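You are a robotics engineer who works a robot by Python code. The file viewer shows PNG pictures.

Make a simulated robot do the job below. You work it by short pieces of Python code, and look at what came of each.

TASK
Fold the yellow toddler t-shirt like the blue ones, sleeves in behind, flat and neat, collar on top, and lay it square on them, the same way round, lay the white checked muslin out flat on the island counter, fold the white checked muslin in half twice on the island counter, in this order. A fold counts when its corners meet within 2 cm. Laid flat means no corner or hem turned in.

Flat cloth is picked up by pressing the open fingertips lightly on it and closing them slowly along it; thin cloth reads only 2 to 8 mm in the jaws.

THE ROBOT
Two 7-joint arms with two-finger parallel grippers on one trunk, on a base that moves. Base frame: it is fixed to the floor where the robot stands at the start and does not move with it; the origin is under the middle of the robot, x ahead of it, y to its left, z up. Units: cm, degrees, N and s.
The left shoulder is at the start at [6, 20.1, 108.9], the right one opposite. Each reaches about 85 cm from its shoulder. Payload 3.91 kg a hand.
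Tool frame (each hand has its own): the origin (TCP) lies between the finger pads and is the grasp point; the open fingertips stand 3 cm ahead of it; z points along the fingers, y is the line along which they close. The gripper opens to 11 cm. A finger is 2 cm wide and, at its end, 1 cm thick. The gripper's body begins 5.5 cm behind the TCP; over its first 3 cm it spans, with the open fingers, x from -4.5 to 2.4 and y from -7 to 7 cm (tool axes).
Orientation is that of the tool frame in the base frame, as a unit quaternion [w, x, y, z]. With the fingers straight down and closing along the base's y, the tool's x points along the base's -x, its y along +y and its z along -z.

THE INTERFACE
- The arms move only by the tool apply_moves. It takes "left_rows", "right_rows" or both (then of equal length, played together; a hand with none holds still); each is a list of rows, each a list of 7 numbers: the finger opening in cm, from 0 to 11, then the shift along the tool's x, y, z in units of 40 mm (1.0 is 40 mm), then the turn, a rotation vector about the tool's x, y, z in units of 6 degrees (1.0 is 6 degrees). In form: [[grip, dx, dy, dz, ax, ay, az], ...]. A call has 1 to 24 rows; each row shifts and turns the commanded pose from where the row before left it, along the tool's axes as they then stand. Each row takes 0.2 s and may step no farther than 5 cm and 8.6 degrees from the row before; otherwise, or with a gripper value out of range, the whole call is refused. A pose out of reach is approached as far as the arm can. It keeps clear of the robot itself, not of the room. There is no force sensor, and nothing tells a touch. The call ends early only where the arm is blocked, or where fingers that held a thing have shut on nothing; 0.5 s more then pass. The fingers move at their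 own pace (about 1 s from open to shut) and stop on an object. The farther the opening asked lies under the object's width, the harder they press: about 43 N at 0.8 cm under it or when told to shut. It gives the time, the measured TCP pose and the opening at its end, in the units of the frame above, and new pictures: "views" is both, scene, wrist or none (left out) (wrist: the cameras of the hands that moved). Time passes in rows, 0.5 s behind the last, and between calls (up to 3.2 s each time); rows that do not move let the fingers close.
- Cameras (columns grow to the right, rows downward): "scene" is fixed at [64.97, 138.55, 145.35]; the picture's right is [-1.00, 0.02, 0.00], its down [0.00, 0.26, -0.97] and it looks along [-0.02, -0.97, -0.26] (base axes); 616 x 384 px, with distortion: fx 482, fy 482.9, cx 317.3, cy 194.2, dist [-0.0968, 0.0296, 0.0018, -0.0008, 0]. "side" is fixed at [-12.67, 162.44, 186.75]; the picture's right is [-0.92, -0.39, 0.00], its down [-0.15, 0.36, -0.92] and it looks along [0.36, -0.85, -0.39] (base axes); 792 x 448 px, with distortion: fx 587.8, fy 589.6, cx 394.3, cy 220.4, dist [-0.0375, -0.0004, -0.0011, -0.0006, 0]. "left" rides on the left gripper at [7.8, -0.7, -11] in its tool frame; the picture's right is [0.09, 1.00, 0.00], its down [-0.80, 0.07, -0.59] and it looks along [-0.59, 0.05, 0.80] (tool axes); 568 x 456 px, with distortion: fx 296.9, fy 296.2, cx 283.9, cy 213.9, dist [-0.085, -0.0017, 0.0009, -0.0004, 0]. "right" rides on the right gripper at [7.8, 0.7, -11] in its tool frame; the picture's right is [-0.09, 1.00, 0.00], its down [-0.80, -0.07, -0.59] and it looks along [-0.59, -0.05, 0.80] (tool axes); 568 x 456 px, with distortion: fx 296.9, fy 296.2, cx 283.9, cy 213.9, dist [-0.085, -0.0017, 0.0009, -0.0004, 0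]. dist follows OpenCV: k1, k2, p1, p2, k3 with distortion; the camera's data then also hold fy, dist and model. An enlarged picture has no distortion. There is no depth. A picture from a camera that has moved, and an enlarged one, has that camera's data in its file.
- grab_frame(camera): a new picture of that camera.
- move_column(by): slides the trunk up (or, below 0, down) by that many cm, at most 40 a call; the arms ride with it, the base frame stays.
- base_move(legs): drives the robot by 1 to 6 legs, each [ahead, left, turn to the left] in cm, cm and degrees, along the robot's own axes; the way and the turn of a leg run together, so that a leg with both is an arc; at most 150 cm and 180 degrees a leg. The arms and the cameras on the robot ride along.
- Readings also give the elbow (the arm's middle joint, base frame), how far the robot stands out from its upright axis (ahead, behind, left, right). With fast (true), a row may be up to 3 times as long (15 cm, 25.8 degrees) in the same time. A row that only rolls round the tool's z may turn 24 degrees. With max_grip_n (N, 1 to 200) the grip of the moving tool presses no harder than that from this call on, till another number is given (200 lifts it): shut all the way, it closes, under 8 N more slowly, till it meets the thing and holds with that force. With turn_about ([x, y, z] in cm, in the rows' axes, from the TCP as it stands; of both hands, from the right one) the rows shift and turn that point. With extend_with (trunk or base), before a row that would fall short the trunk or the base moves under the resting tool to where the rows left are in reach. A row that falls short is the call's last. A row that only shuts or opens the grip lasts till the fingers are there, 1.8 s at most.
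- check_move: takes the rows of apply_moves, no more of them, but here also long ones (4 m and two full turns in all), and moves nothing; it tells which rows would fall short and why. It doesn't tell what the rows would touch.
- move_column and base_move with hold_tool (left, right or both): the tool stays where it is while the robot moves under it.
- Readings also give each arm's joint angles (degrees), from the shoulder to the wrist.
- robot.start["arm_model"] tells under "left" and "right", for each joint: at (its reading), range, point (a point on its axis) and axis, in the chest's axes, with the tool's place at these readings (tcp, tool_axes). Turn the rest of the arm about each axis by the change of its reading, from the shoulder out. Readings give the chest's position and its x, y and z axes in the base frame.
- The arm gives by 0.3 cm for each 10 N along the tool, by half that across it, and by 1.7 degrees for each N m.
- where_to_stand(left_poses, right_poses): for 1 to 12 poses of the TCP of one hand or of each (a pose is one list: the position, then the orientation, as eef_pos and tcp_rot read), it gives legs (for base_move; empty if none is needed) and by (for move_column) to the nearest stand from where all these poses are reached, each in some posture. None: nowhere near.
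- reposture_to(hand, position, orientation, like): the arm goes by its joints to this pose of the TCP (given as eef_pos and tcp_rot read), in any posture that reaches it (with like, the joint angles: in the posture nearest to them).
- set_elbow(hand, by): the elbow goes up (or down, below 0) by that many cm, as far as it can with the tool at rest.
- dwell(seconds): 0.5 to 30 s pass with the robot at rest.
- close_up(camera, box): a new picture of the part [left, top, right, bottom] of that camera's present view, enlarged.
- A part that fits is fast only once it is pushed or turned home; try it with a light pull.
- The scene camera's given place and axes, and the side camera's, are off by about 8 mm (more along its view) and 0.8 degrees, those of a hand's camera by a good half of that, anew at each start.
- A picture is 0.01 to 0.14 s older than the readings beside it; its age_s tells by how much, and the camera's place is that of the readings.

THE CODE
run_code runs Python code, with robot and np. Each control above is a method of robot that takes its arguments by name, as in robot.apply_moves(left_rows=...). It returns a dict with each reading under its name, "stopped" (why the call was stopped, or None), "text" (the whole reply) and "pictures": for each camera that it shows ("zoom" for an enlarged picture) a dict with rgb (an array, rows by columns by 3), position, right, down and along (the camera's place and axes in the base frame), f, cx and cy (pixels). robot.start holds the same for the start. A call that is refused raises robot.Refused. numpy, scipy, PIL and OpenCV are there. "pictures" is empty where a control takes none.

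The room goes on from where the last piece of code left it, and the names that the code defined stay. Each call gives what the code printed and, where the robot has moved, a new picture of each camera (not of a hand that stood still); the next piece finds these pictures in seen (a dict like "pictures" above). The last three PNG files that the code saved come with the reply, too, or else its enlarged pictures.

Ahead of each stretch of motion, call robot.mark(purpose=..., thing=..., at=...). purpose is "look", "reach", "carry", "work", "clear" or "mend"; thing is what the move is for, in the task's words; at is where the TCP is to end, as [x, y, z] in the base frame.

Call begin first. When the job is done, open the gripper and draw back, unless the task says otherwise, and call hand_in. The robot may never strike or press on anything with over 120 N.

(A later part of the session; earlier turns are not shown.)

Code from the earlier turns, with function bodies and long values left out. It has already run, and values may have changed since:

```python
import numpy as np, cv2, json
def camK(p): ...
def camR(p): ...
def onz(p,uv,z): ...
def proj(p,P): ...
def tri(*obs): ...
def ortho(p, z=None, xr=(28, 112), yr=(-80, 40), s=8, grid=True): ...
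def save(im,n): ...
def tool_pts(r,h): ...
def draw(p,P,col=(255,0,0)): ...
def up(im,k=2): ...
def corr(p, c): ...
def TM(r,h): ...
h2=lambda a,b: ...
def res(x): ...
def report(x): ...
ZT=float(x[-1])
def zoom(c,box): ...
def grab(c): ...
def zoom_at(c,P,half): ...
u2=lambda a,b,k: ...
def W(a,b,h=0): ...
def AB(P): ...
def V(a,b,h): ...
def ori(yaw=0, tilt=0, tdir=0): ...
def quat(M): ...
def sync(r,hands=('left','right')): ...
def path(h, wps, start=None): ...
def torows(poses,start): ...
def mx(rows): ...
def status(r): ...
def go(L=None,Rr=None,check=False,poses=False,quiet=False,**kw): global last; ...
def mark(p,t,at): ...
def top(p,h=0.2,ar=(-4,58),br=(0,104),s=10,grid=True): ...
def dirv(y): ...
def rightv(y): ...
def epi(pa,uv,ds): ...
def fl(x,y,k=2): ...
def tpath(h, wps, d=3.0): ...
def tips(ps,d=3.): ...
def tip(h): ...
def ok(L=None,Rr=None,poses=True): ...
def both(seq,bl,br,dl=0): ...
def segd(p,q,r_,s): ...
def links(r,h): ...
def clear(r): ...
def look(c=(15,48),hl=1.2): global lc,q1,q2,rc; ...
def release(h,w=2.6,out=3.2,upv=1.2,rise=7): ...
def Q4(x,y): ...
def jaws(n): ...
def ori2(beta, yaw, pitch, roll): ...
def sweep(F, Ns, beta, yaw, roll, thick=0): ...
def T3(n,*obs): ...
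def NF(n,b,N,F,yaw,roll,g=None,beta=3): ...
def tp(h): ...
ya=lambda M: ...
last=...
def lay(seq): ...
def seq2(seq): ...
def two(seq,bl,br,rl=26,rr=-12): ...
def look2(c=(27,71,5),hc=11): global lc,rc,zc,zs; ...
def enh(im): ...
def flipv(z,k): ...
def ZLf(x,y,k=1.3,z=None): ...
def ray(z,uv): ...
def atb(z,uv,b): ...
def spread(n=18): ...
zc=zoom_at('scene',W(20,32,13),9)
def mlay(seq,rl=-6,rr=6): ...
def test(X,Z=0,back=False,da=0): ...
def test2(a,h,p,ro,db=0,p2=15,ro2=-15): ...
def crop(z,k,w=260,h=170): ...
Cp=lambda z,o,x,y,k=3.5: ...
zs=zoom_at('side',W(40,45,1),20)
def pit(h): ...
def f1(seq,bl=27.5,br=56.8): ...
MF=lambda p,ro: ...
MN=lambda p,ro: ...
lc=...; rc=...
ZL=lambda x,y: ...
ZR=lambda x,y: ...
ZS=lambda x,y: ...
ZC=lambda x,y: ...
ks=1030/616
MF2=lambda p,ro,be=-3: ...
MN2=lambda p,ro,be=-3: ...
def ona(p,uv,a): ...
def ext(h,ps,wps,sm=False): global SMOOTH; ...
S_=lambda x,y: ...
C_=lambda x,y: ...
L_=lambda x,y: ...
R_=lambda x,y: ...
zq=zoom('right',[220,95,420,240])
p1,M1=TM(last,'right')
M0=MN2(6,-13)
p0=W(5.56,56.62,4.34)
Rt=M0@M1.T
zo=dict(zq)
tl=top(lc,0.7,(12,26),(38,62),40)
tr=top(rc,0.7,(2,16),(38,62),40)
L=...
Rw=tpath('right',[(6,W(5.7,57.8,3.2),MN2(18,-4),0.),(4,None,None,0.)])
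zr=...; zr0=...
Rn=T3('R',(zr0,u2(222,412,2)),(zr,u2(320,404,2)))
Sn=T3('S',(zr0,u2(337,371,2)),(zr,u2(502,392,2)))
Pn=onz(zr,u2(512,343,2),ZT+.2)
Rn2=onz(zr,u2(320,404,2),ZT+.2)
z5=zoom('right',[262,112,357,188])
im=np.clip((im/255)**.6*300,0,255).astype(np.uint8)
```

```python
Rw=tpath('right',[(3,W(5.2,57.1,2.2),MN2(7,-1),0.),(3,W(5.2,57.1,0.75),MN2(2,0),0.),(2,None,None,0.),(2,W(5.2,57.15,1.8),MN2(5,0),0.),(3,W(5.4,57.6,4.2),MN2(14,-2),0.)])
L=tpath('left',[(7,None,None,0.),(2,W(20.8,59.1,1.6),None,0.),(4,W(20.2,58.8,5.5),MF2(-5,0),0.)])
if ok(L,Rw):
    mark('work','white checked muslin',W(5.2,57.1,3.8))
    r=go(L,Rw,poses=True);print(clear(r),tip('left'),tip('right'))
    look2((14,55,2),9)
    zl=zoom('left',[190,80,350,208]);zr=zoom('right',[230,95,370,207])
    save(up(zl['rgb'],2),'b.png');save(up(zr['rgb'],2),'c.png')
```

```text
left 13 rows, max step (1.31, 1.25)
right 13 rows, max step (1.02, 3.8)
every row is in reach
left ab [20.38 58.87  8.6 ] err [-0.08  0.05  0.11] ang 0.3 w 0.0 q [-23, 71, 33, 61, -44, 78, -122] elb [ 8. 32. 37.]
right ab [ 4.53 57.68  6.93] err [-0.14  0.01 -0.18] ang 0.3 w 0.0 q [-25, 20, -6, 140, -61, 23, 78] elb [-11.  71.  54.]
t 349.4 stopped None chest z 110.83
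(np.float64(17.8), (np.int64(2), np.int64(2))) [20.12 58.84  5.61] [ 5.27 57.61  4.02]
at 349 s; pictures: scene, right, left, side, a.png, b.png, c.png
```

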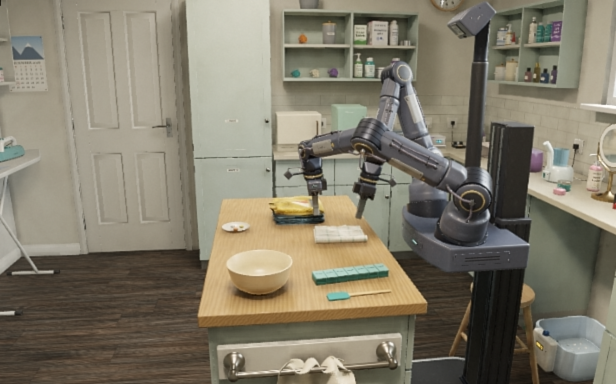

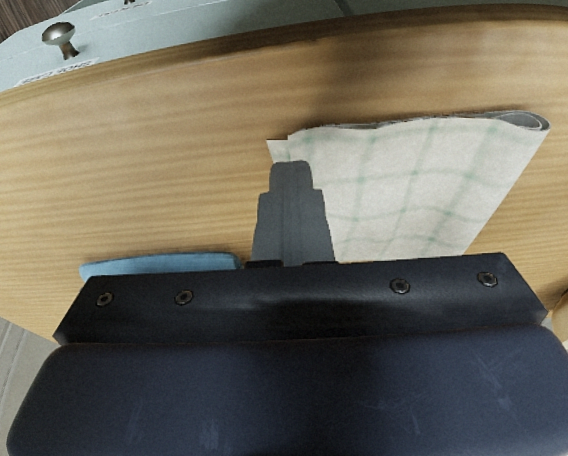

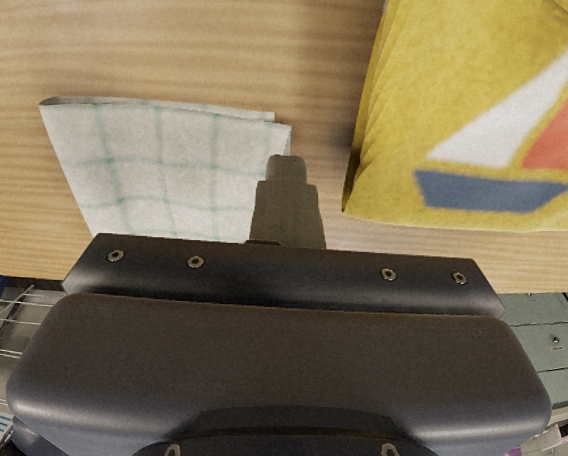

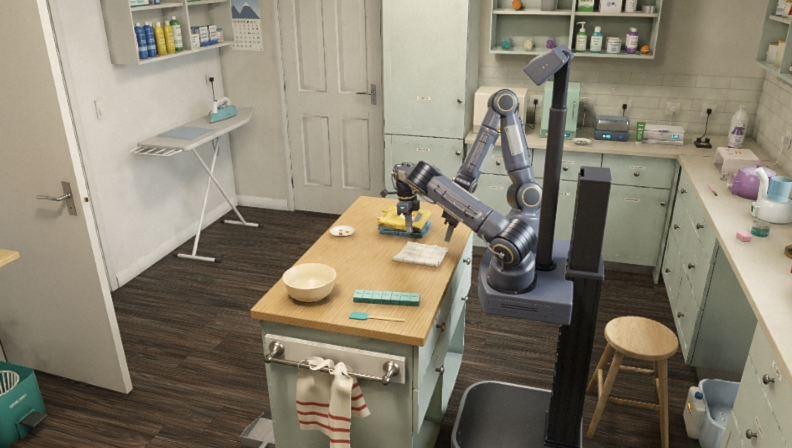

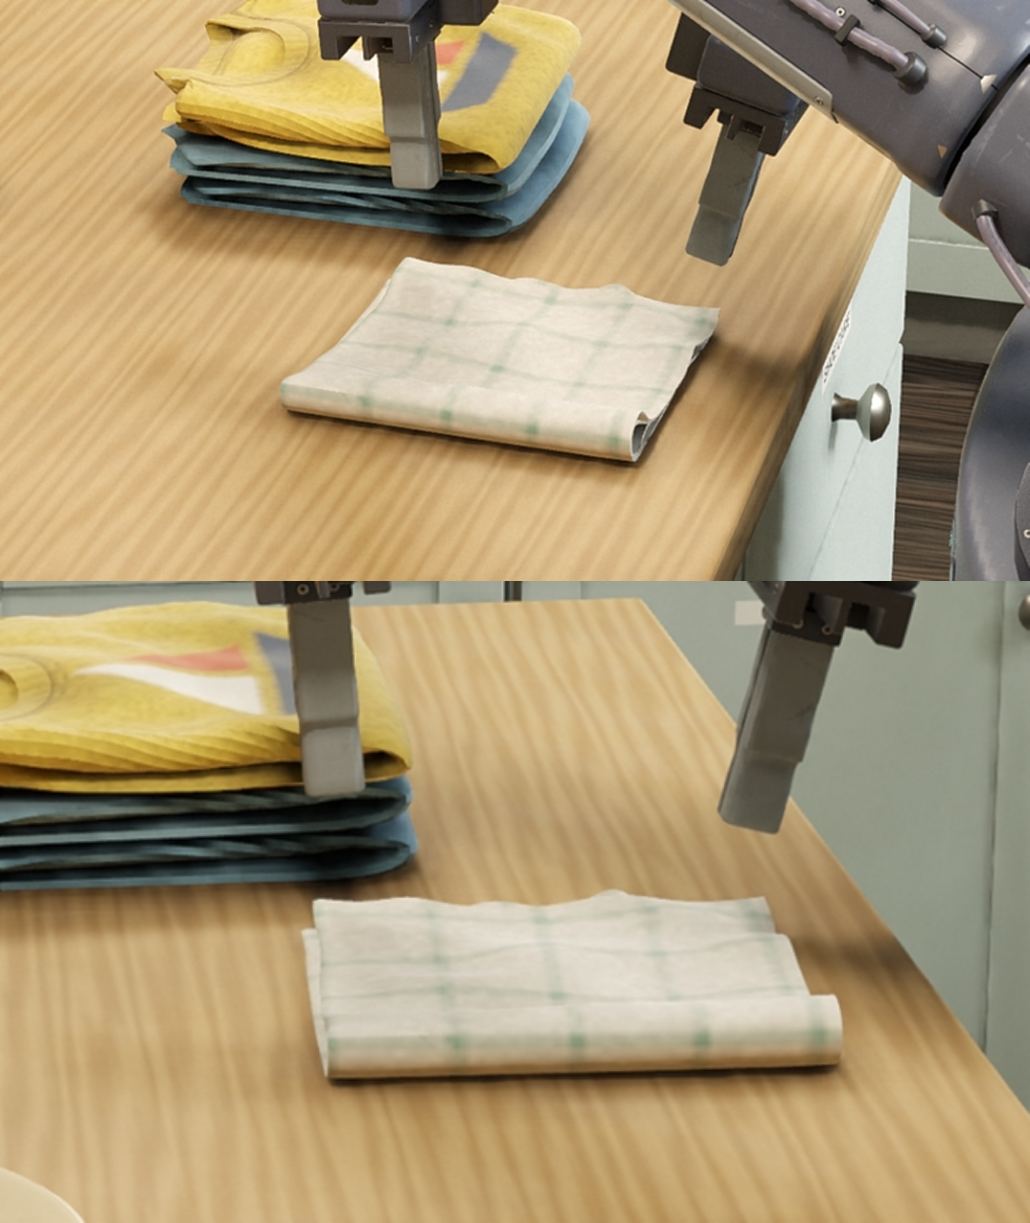

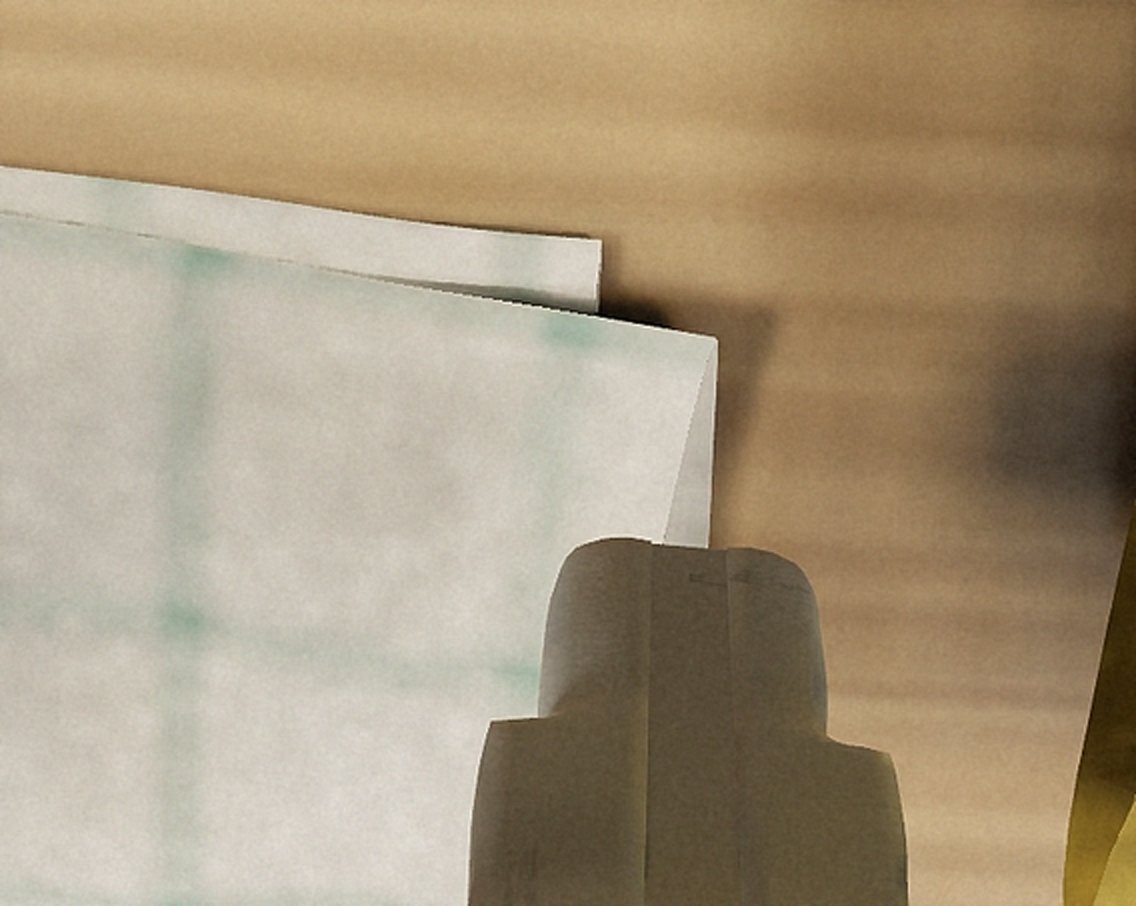

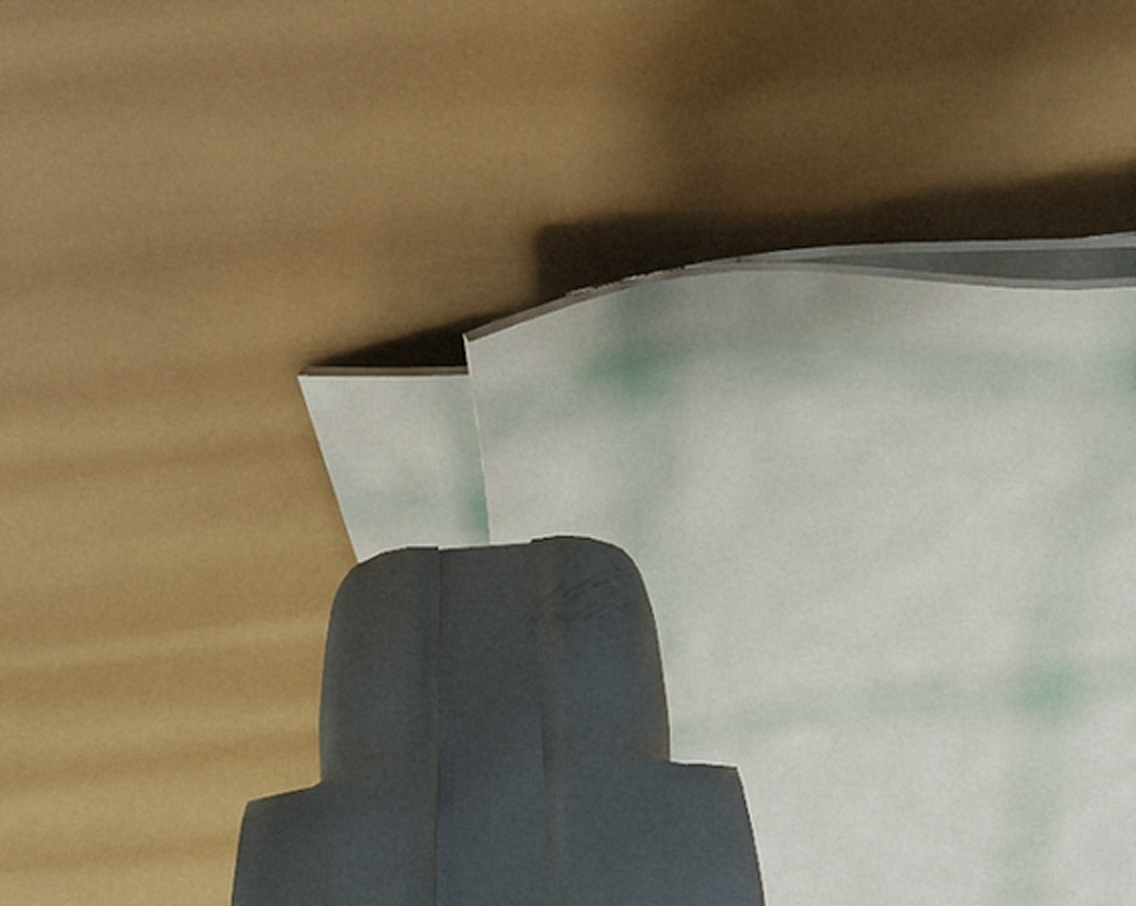

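```python
S_=lambda x,y:(zs,u2(x,y,1.3));C_=lambda x,y:(zc,u2(x,y-582,ks));L_=lambda x,y:(zl,u2(x,y,2));R_=lambda x,y:(zr,u2(x,y,2))
G=T3('G',C_(302,930),L_(601,240));F=T3('F',C_(314,899),L_(717,338),S_(407,257));print('F-G',np.linalg.norm(F-G))
Sn=T3('S',C_(765,897),R_(464,334),S_(719,309));Rn=onz(zr,u2(299,375,2),ZT+.2);print('R',AB(Rn))
print('S-R',np.linalg.norm(Sn-Rn),'R-P',np.linalg.norm(Rn-Pn),'S-P',np.linalg.norm(Sn-Pn))
z1=zoom_at('side',W(16,15,1),14);z2=zoom_at('scene',W(16,15,1),14)
save(np.vstack([up(z1['rgb'],1.3),cv2.resize(z2['rgb'],(1030,642))]),'a.png')
save(np.vstack([top(z1,2.4,(2,32),(2,36),22),top(z2,2.4,(2,32),(2,36),22)]),'b.png')
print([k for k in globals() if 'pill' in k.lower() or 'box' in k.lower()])
```

```text
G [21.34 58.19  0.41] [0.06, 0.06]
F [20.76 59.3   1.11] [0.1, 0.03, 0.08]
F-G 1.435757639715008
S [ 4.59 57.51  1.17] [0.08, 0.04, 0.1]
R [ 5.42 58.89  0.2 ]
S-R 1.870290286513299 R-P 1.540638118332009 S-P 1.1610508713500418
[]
at 349 s; pictures: a.png, b.png
```

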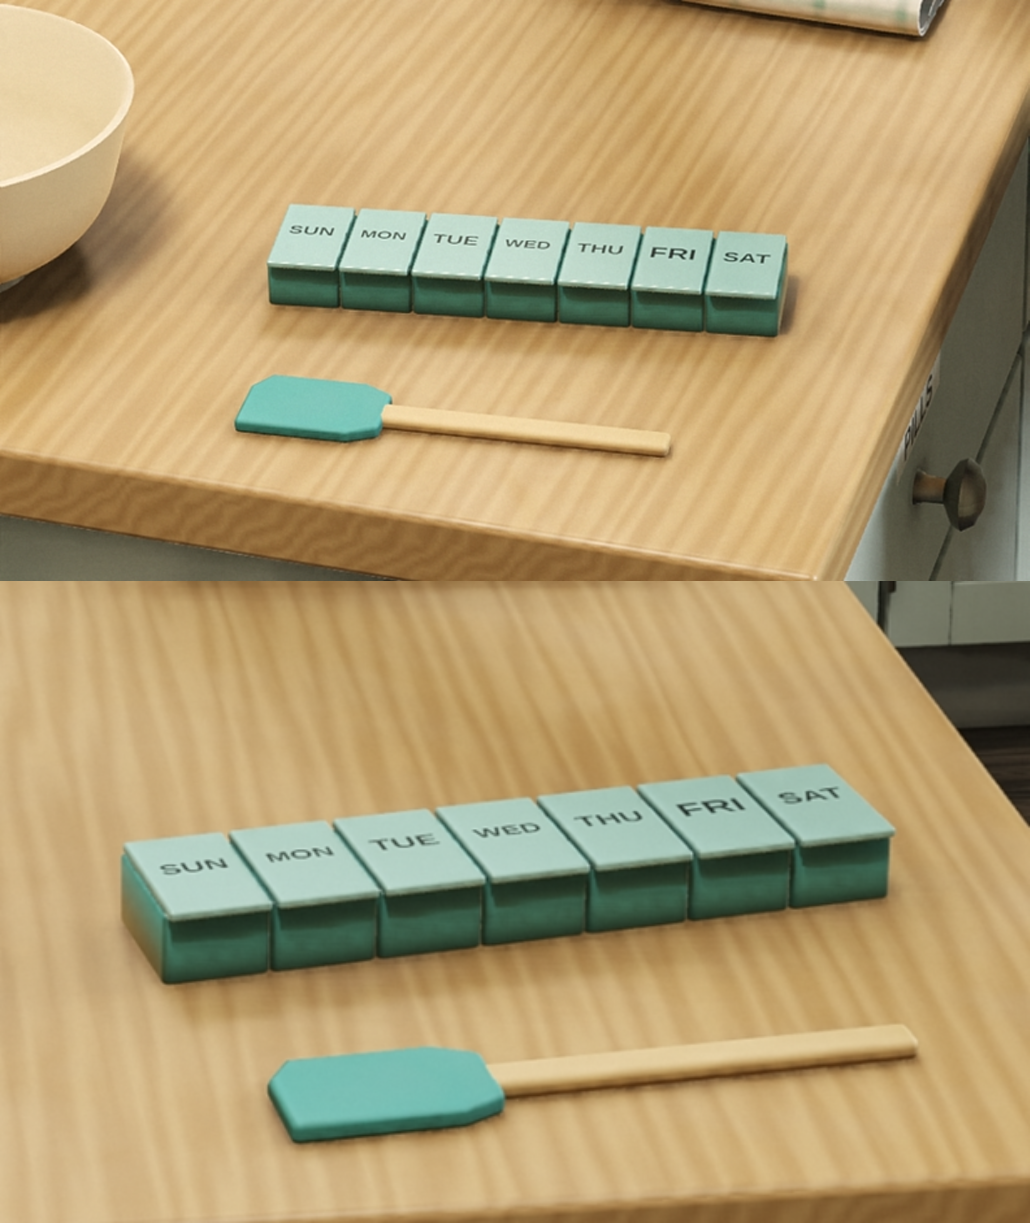

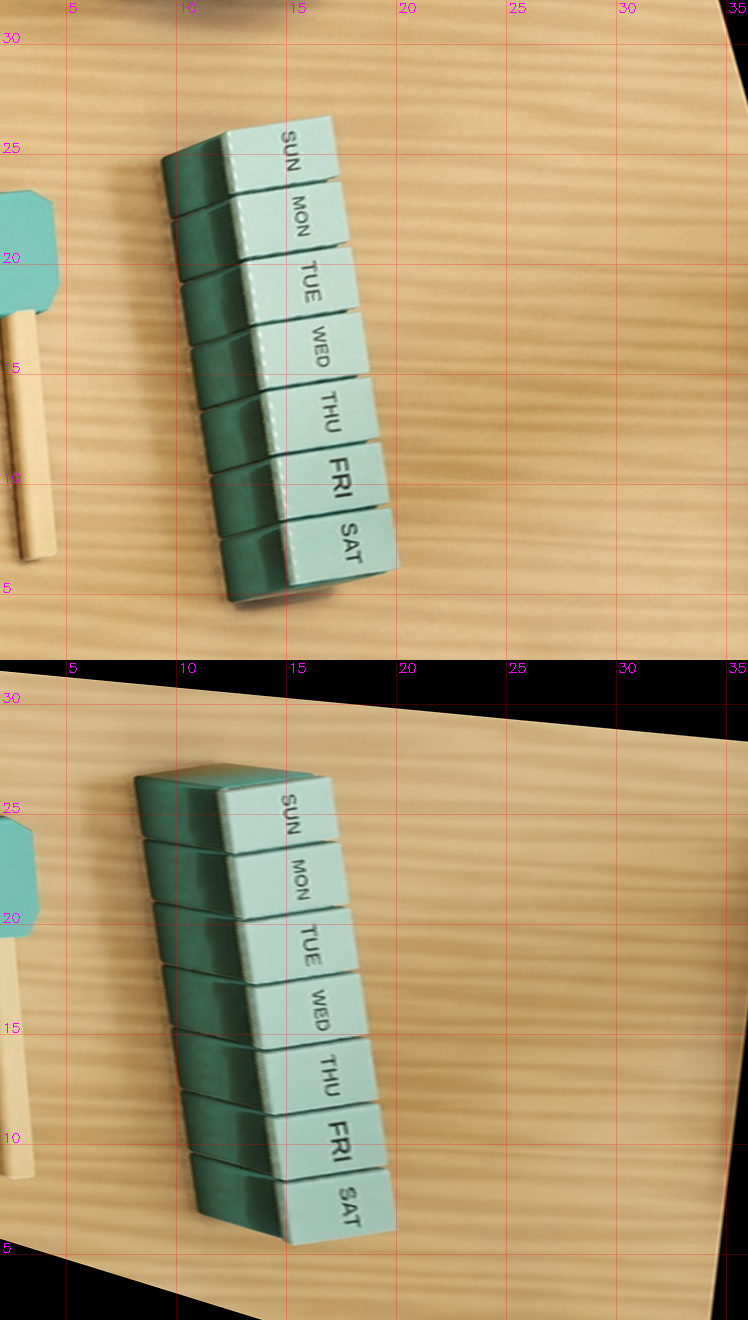

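```python
print('Q edge ends',[ona(zr,u2(570,293,2),a) for a in(4.7,4.9,5.1)])
z5=zoom('right',[262,108,357,184]);im=z5['rgb'].astype(np.float32);im=np.clip((im/255)**.6*300,0,255).astype(np.uint8);save(up(im[60:300,100:460],3),'b.png')
for uv in[(343,211),(352,150),(362,90)]:print([AB(onz(lc,uv,ZT+h)) for h in(4.2,5.2)])
T3('yellow corner',(lc,(343,211)),S_(497,168))
z6=zoom('left',[240,90,335,166]);save(up(z6['rgb'],2),'c.png')
```

```text
Q edge ends [array([ 4.7 , 56.75,  0.68]), array([ 4.9 , 56.74,  0.4 ]), array([ 5.1 , 56.73,  0.11])]
[array([16.21, 63.05,  4.2 ]), array([17.08, 62.76,  5.2 ])]
[array([20.85, 62.78,  4.2 ]), array([21.41, 62.51,  5.2 ])]
[array([24.21, 62.65,  4.2 ]), array([24.55, 62.38,  5.2 ])]
yellow corner [17.   62.76  4.92] [0.14, 0.14]
at 349 s; pictures: b.png, c.png
```

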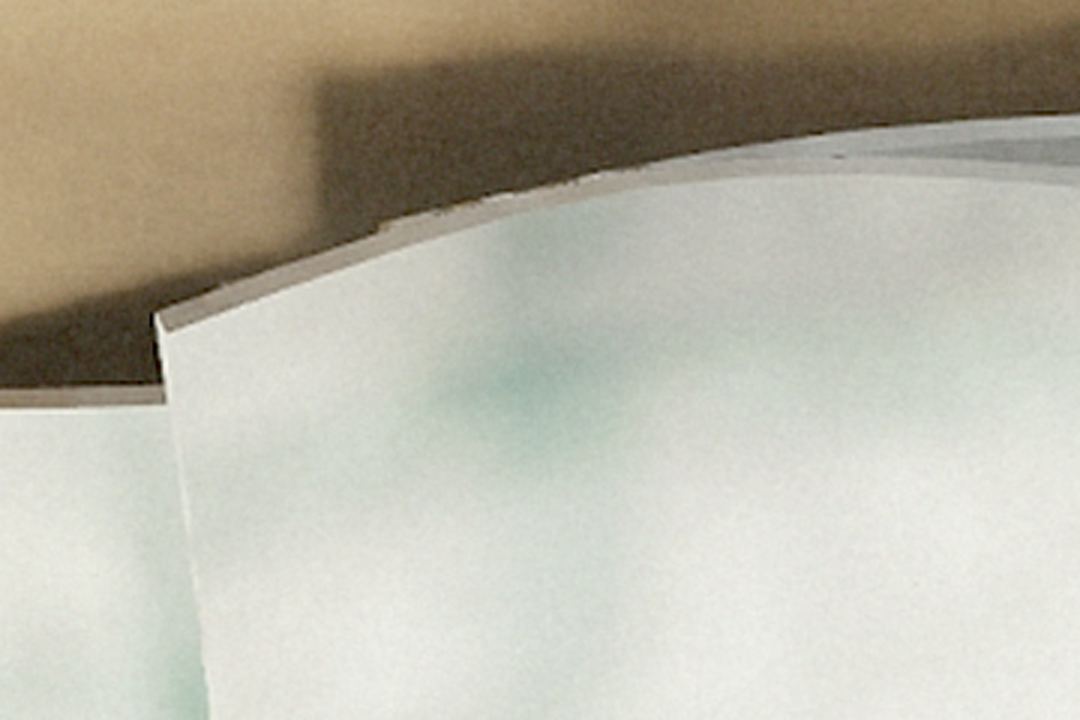

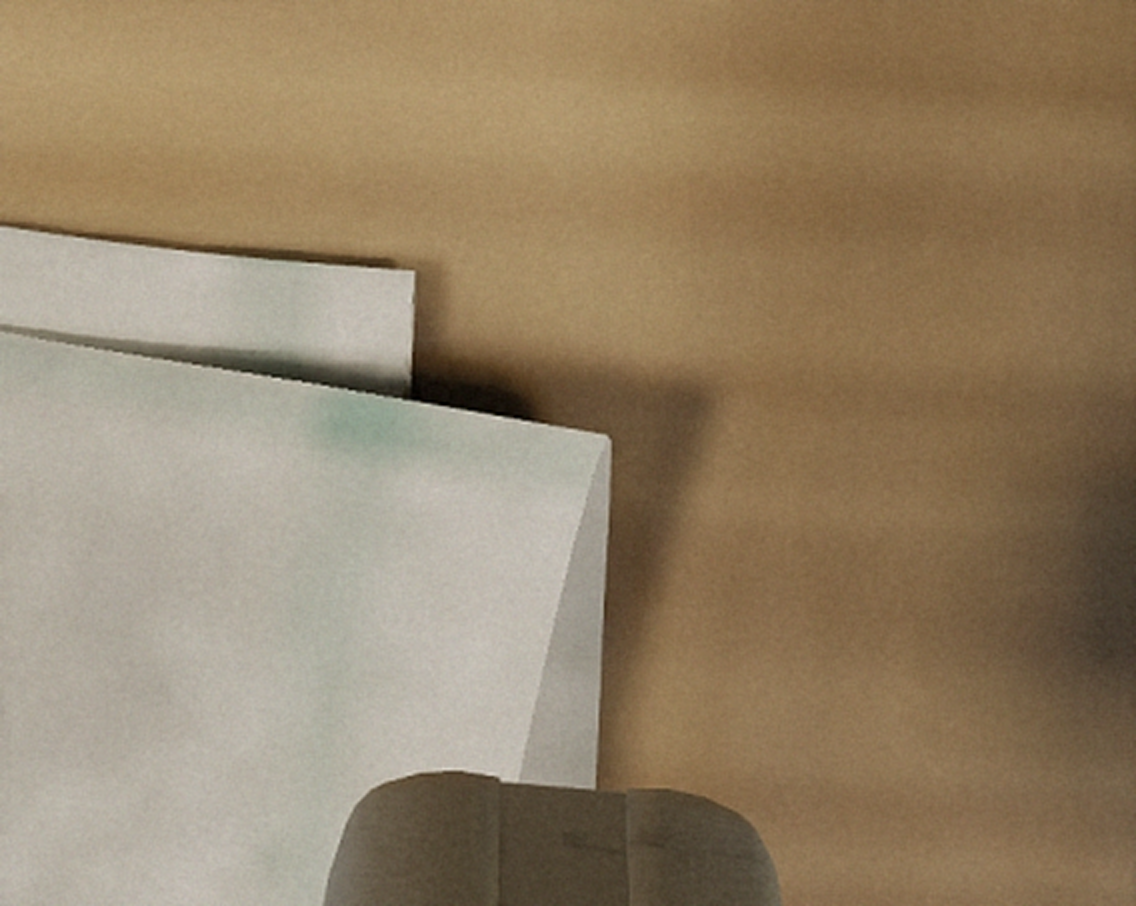

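```python
L=tpath('left',[(3,W(20.55,58.15,3.4),MF2(-2,-7),3.0),(3,W(20.55,58.08,1.3),MF2(-1,-10),3.0),(2,W(20.55,58.08,0.56),None,3.0)])
if ok(L):
    mark('mend','white checked muslin',W(20.6,58.6,3.6))
    r=go(L,poses=True);print(clear(r),tip('left'),pit('left'))
    look2((19,57,2),6)
    zl=zoom('left',[210,110,370,238]);save(up(zl['rgb'],2),'b.png')
```

```text
left 8 rows, max step (0.89, 2.54)
every row is in reach
left ab [20.49 58.65  3.73] err [-0.09  0.04  0.22] ang 0.3 w 2.99 q [-27, 76, 28, 59, -51, 79, -118] elb [ 8. 36. 35.]
right ab [ 4.53 57.69  6.91] err [-0.14  0.02 -0.2 ] ang 0.2 w 0.0 q [-25, 21, -6, 140, -61, 23, 78] elb [-11.  71.  54.]
t 351.3 stopped None chest z 110.9
(np.float64(17.0), (np.int64(1), np.int64(2))) [20.48 58.13  0.78] (-0.19, -9.92)
at 351 s; pictures: scene, left, side, a.png, b.png
```

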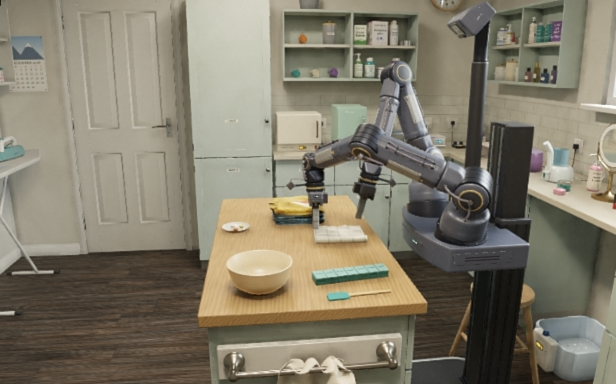

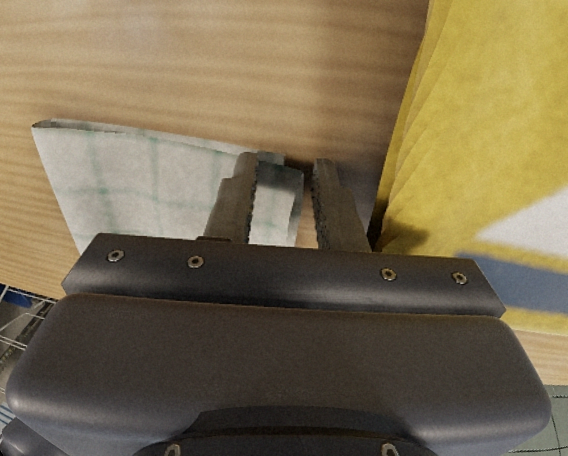

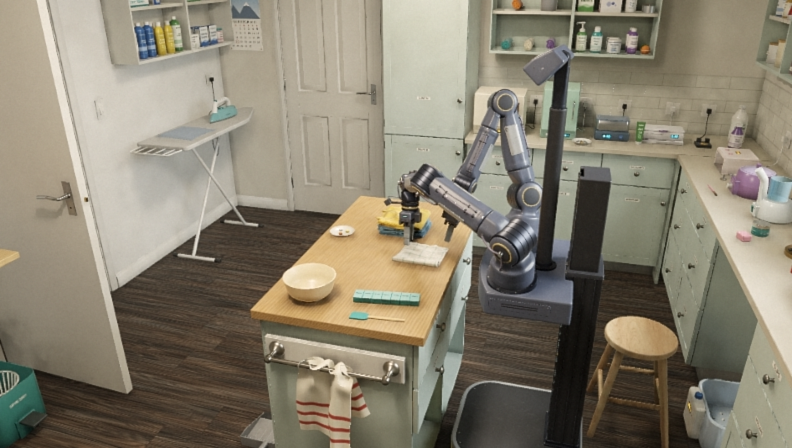

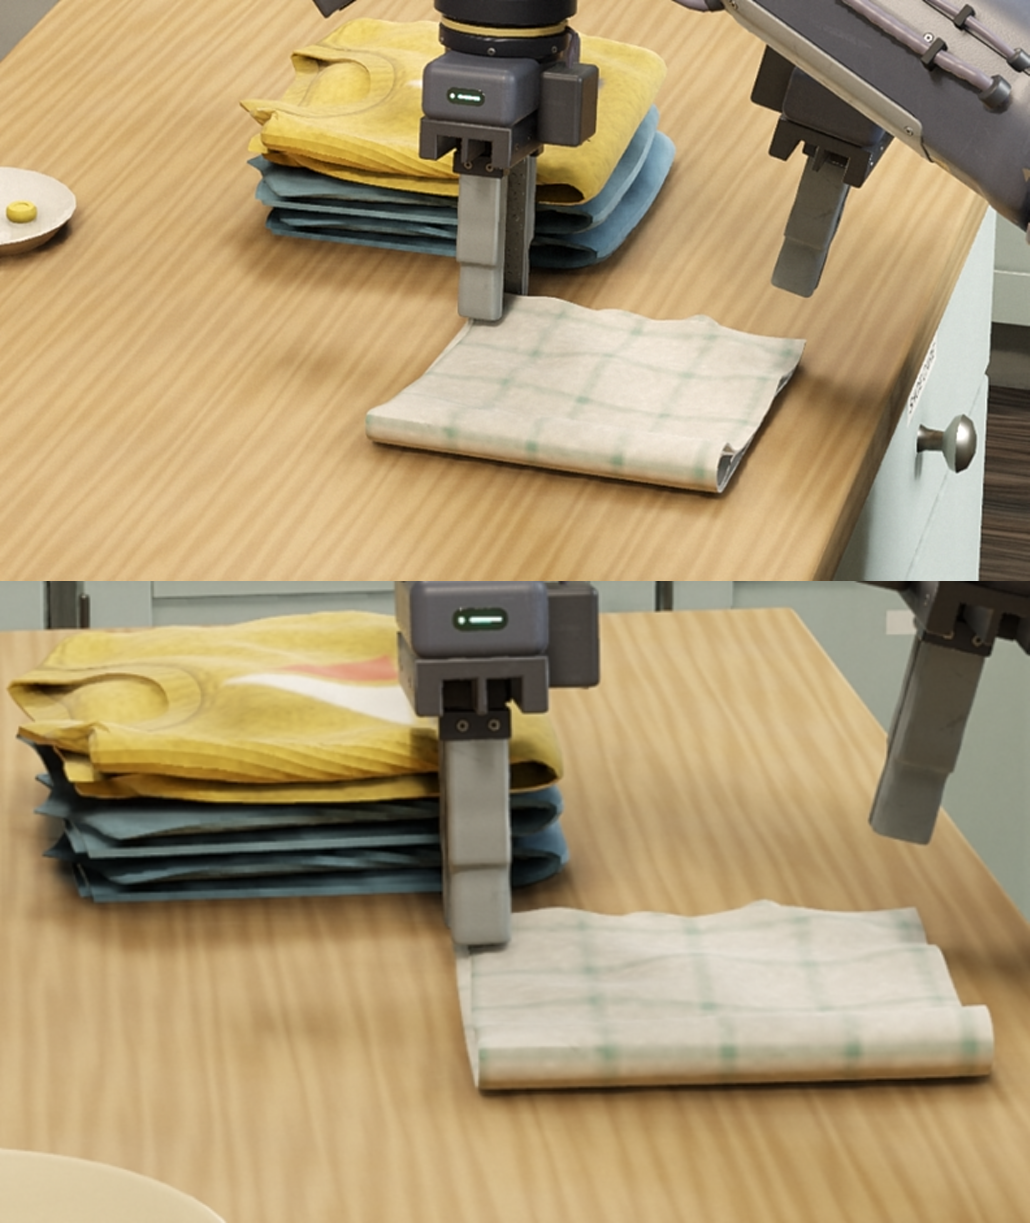

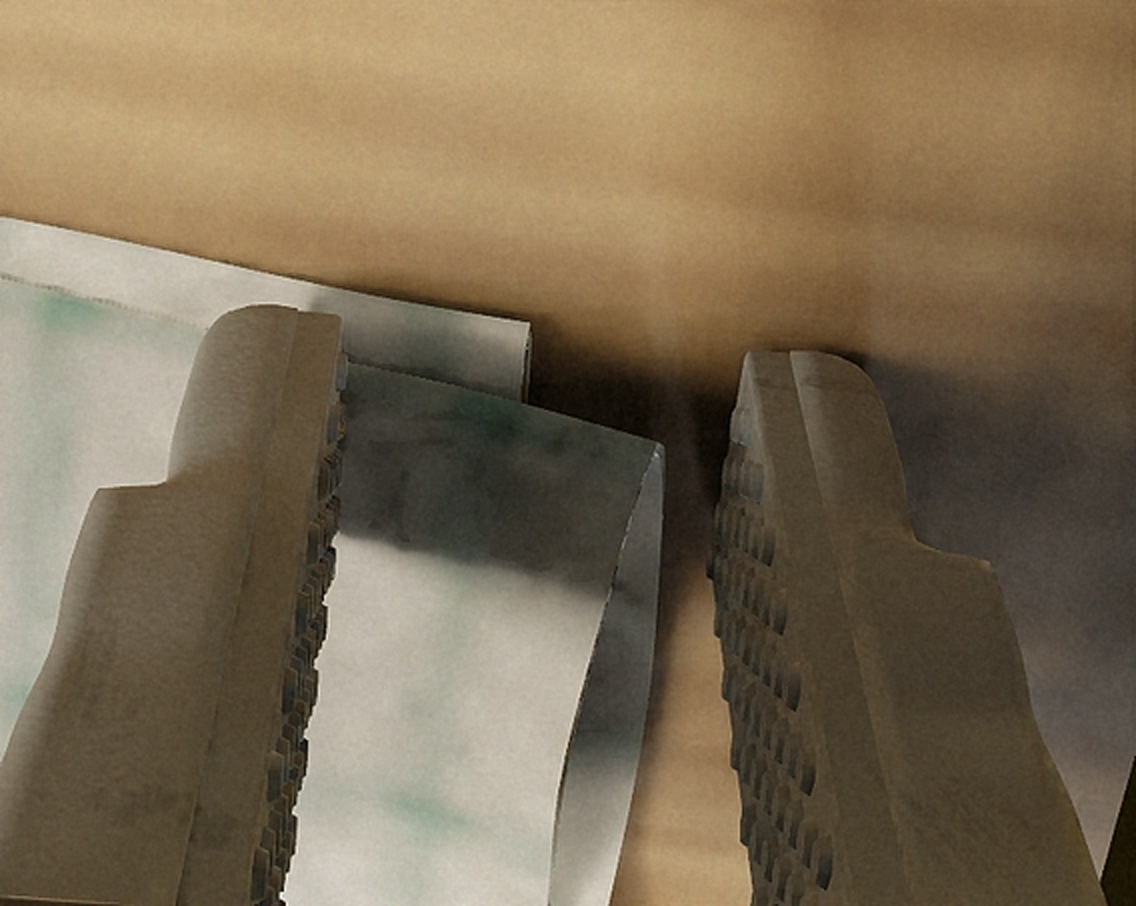

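```python
print('F',ona(zl,u2(659,443,2),20.76),'G',ona(zl,u2(530,322,2),21.34))
SMOOTH=False
L=tpath('left',[(1,W(20.55,58.0,0.52),None,2.6),(2,W(20.55,57.72,0.48),None,2.3),(2,W(20.55,57.4,0.85),None,2.3),(2,W(20.55,57.05,1.35),None,2.3)])
SMOOTH=True
mark('mend','white checked muslin',W(20.6,57.6,4.3))
r=go(L,poses=True);print(tip('left'),pit('left'))
look2((19,57,2),6)
zl=zoom('left',[210,110,370,238]);save(up(zl['rgb'],2),'b.png')
```

```text
F [20.76 59.27  0.95] G [21.34 58.12  0.29]
left ab [20.55 57.64  4.47] err [-0.02  0.07  0.17] ang 0.2 w 2.31 q [-26, 74, 29, 61, -51, 79, -118] elb [ 8. 35. 36.]
right ab [ 4.54 57.69  6.91] err [-0.13  0.02 -0.2 ] ang 0.2 w 0.0 q [-25, 21, -6, 140, -61, 23, 78] elb [-11.  71.  54.]
t 353.2 stopped None chest z 110.89
[20.54 57.12  1.52] (-0.31, -9.93)
at 353 s; pictures: scene, left, side, a.png, b.png
```

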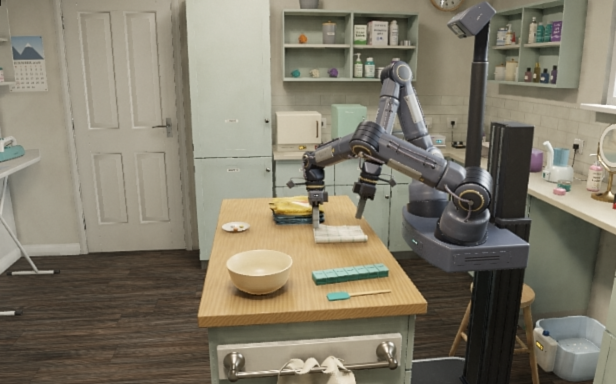

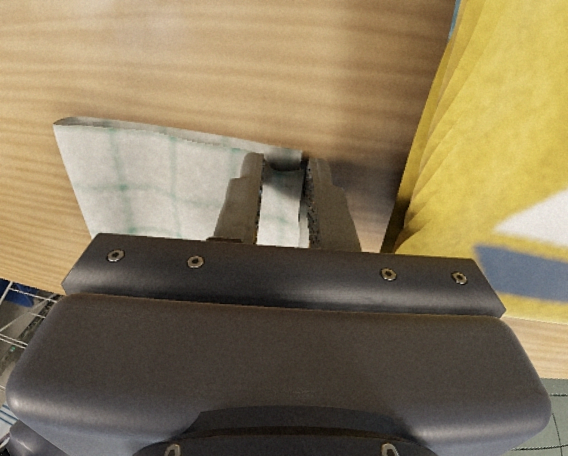

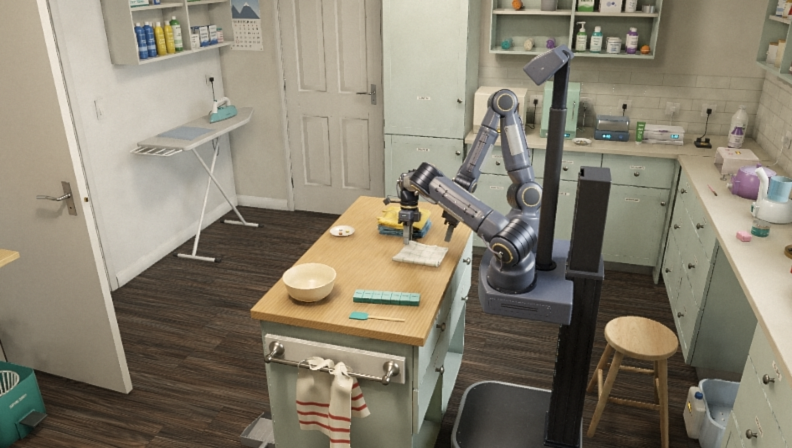

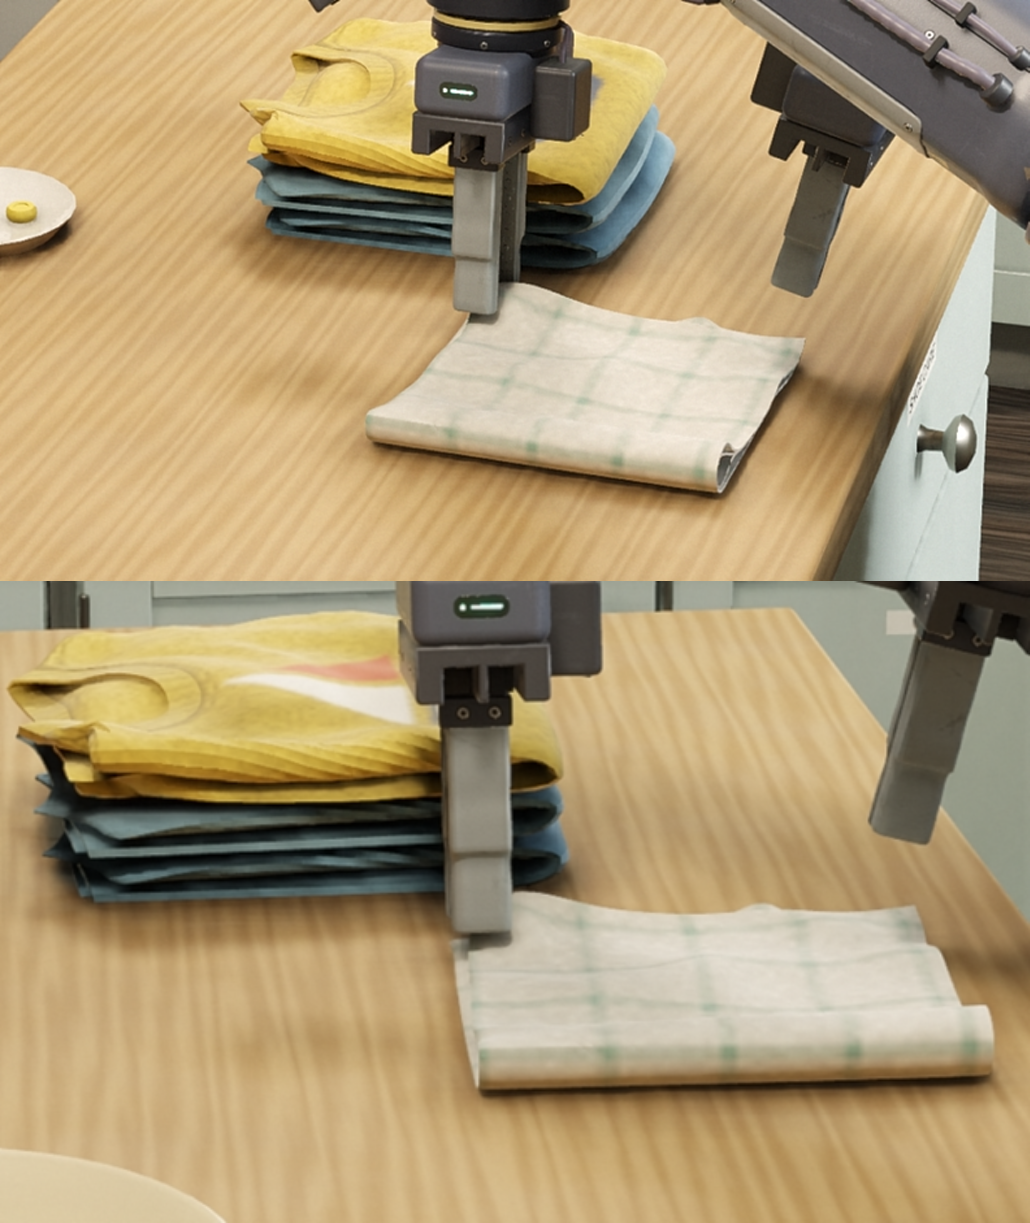

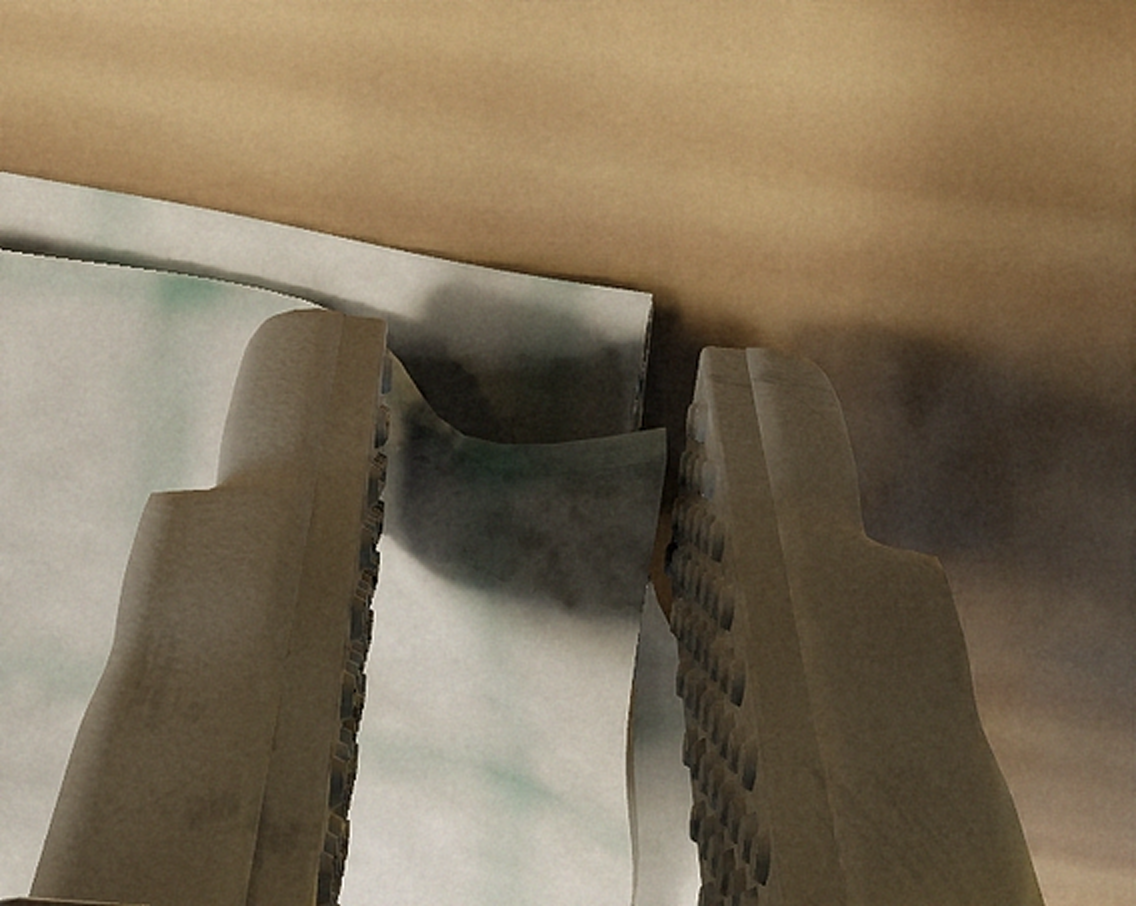

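```python
print('F',[ona(zl,u2(665,429,2),a) for a in(20.6,20.8)])
L=tpath('left',[(4,W(20.45,56.65,3.0),None,2.3)])
mark('mend','white checked muslin',W(20.5,57.2,6))
r=go(L,poses=True);print(tip('left'),pit('left'))
look2((19,57,2),6)
zl=zoom('left',[210,110,370,238]);save(up(zl['rgb'],2),'b.png')
```

```text
F [array([20.6 , 58.25,  1.05]), array([20.8 , 58.28,  1.42])]
left ab [20.47 57.15  6.07] err [-0.01 -0.03  0.12] ang 0.2 w 2.31 q [-26, 72, 29, 62, -50, 80, -118] elb [ 7. 34. 37.]
right ab [ 4.55 57.69  6.91] err [-0.12  0.02 -0.2 ] ang 0.2 w 0.0 q [-25, 21, -6, 140, -61, 23, 78] elb [-11.  71.  54.]
t 354.5 stopped None chest z 110.89
[20.45 56.63  3.12] (-0.31, -9.93)
at 355 s; pictures: scene, left, side, a.png, b.png
```

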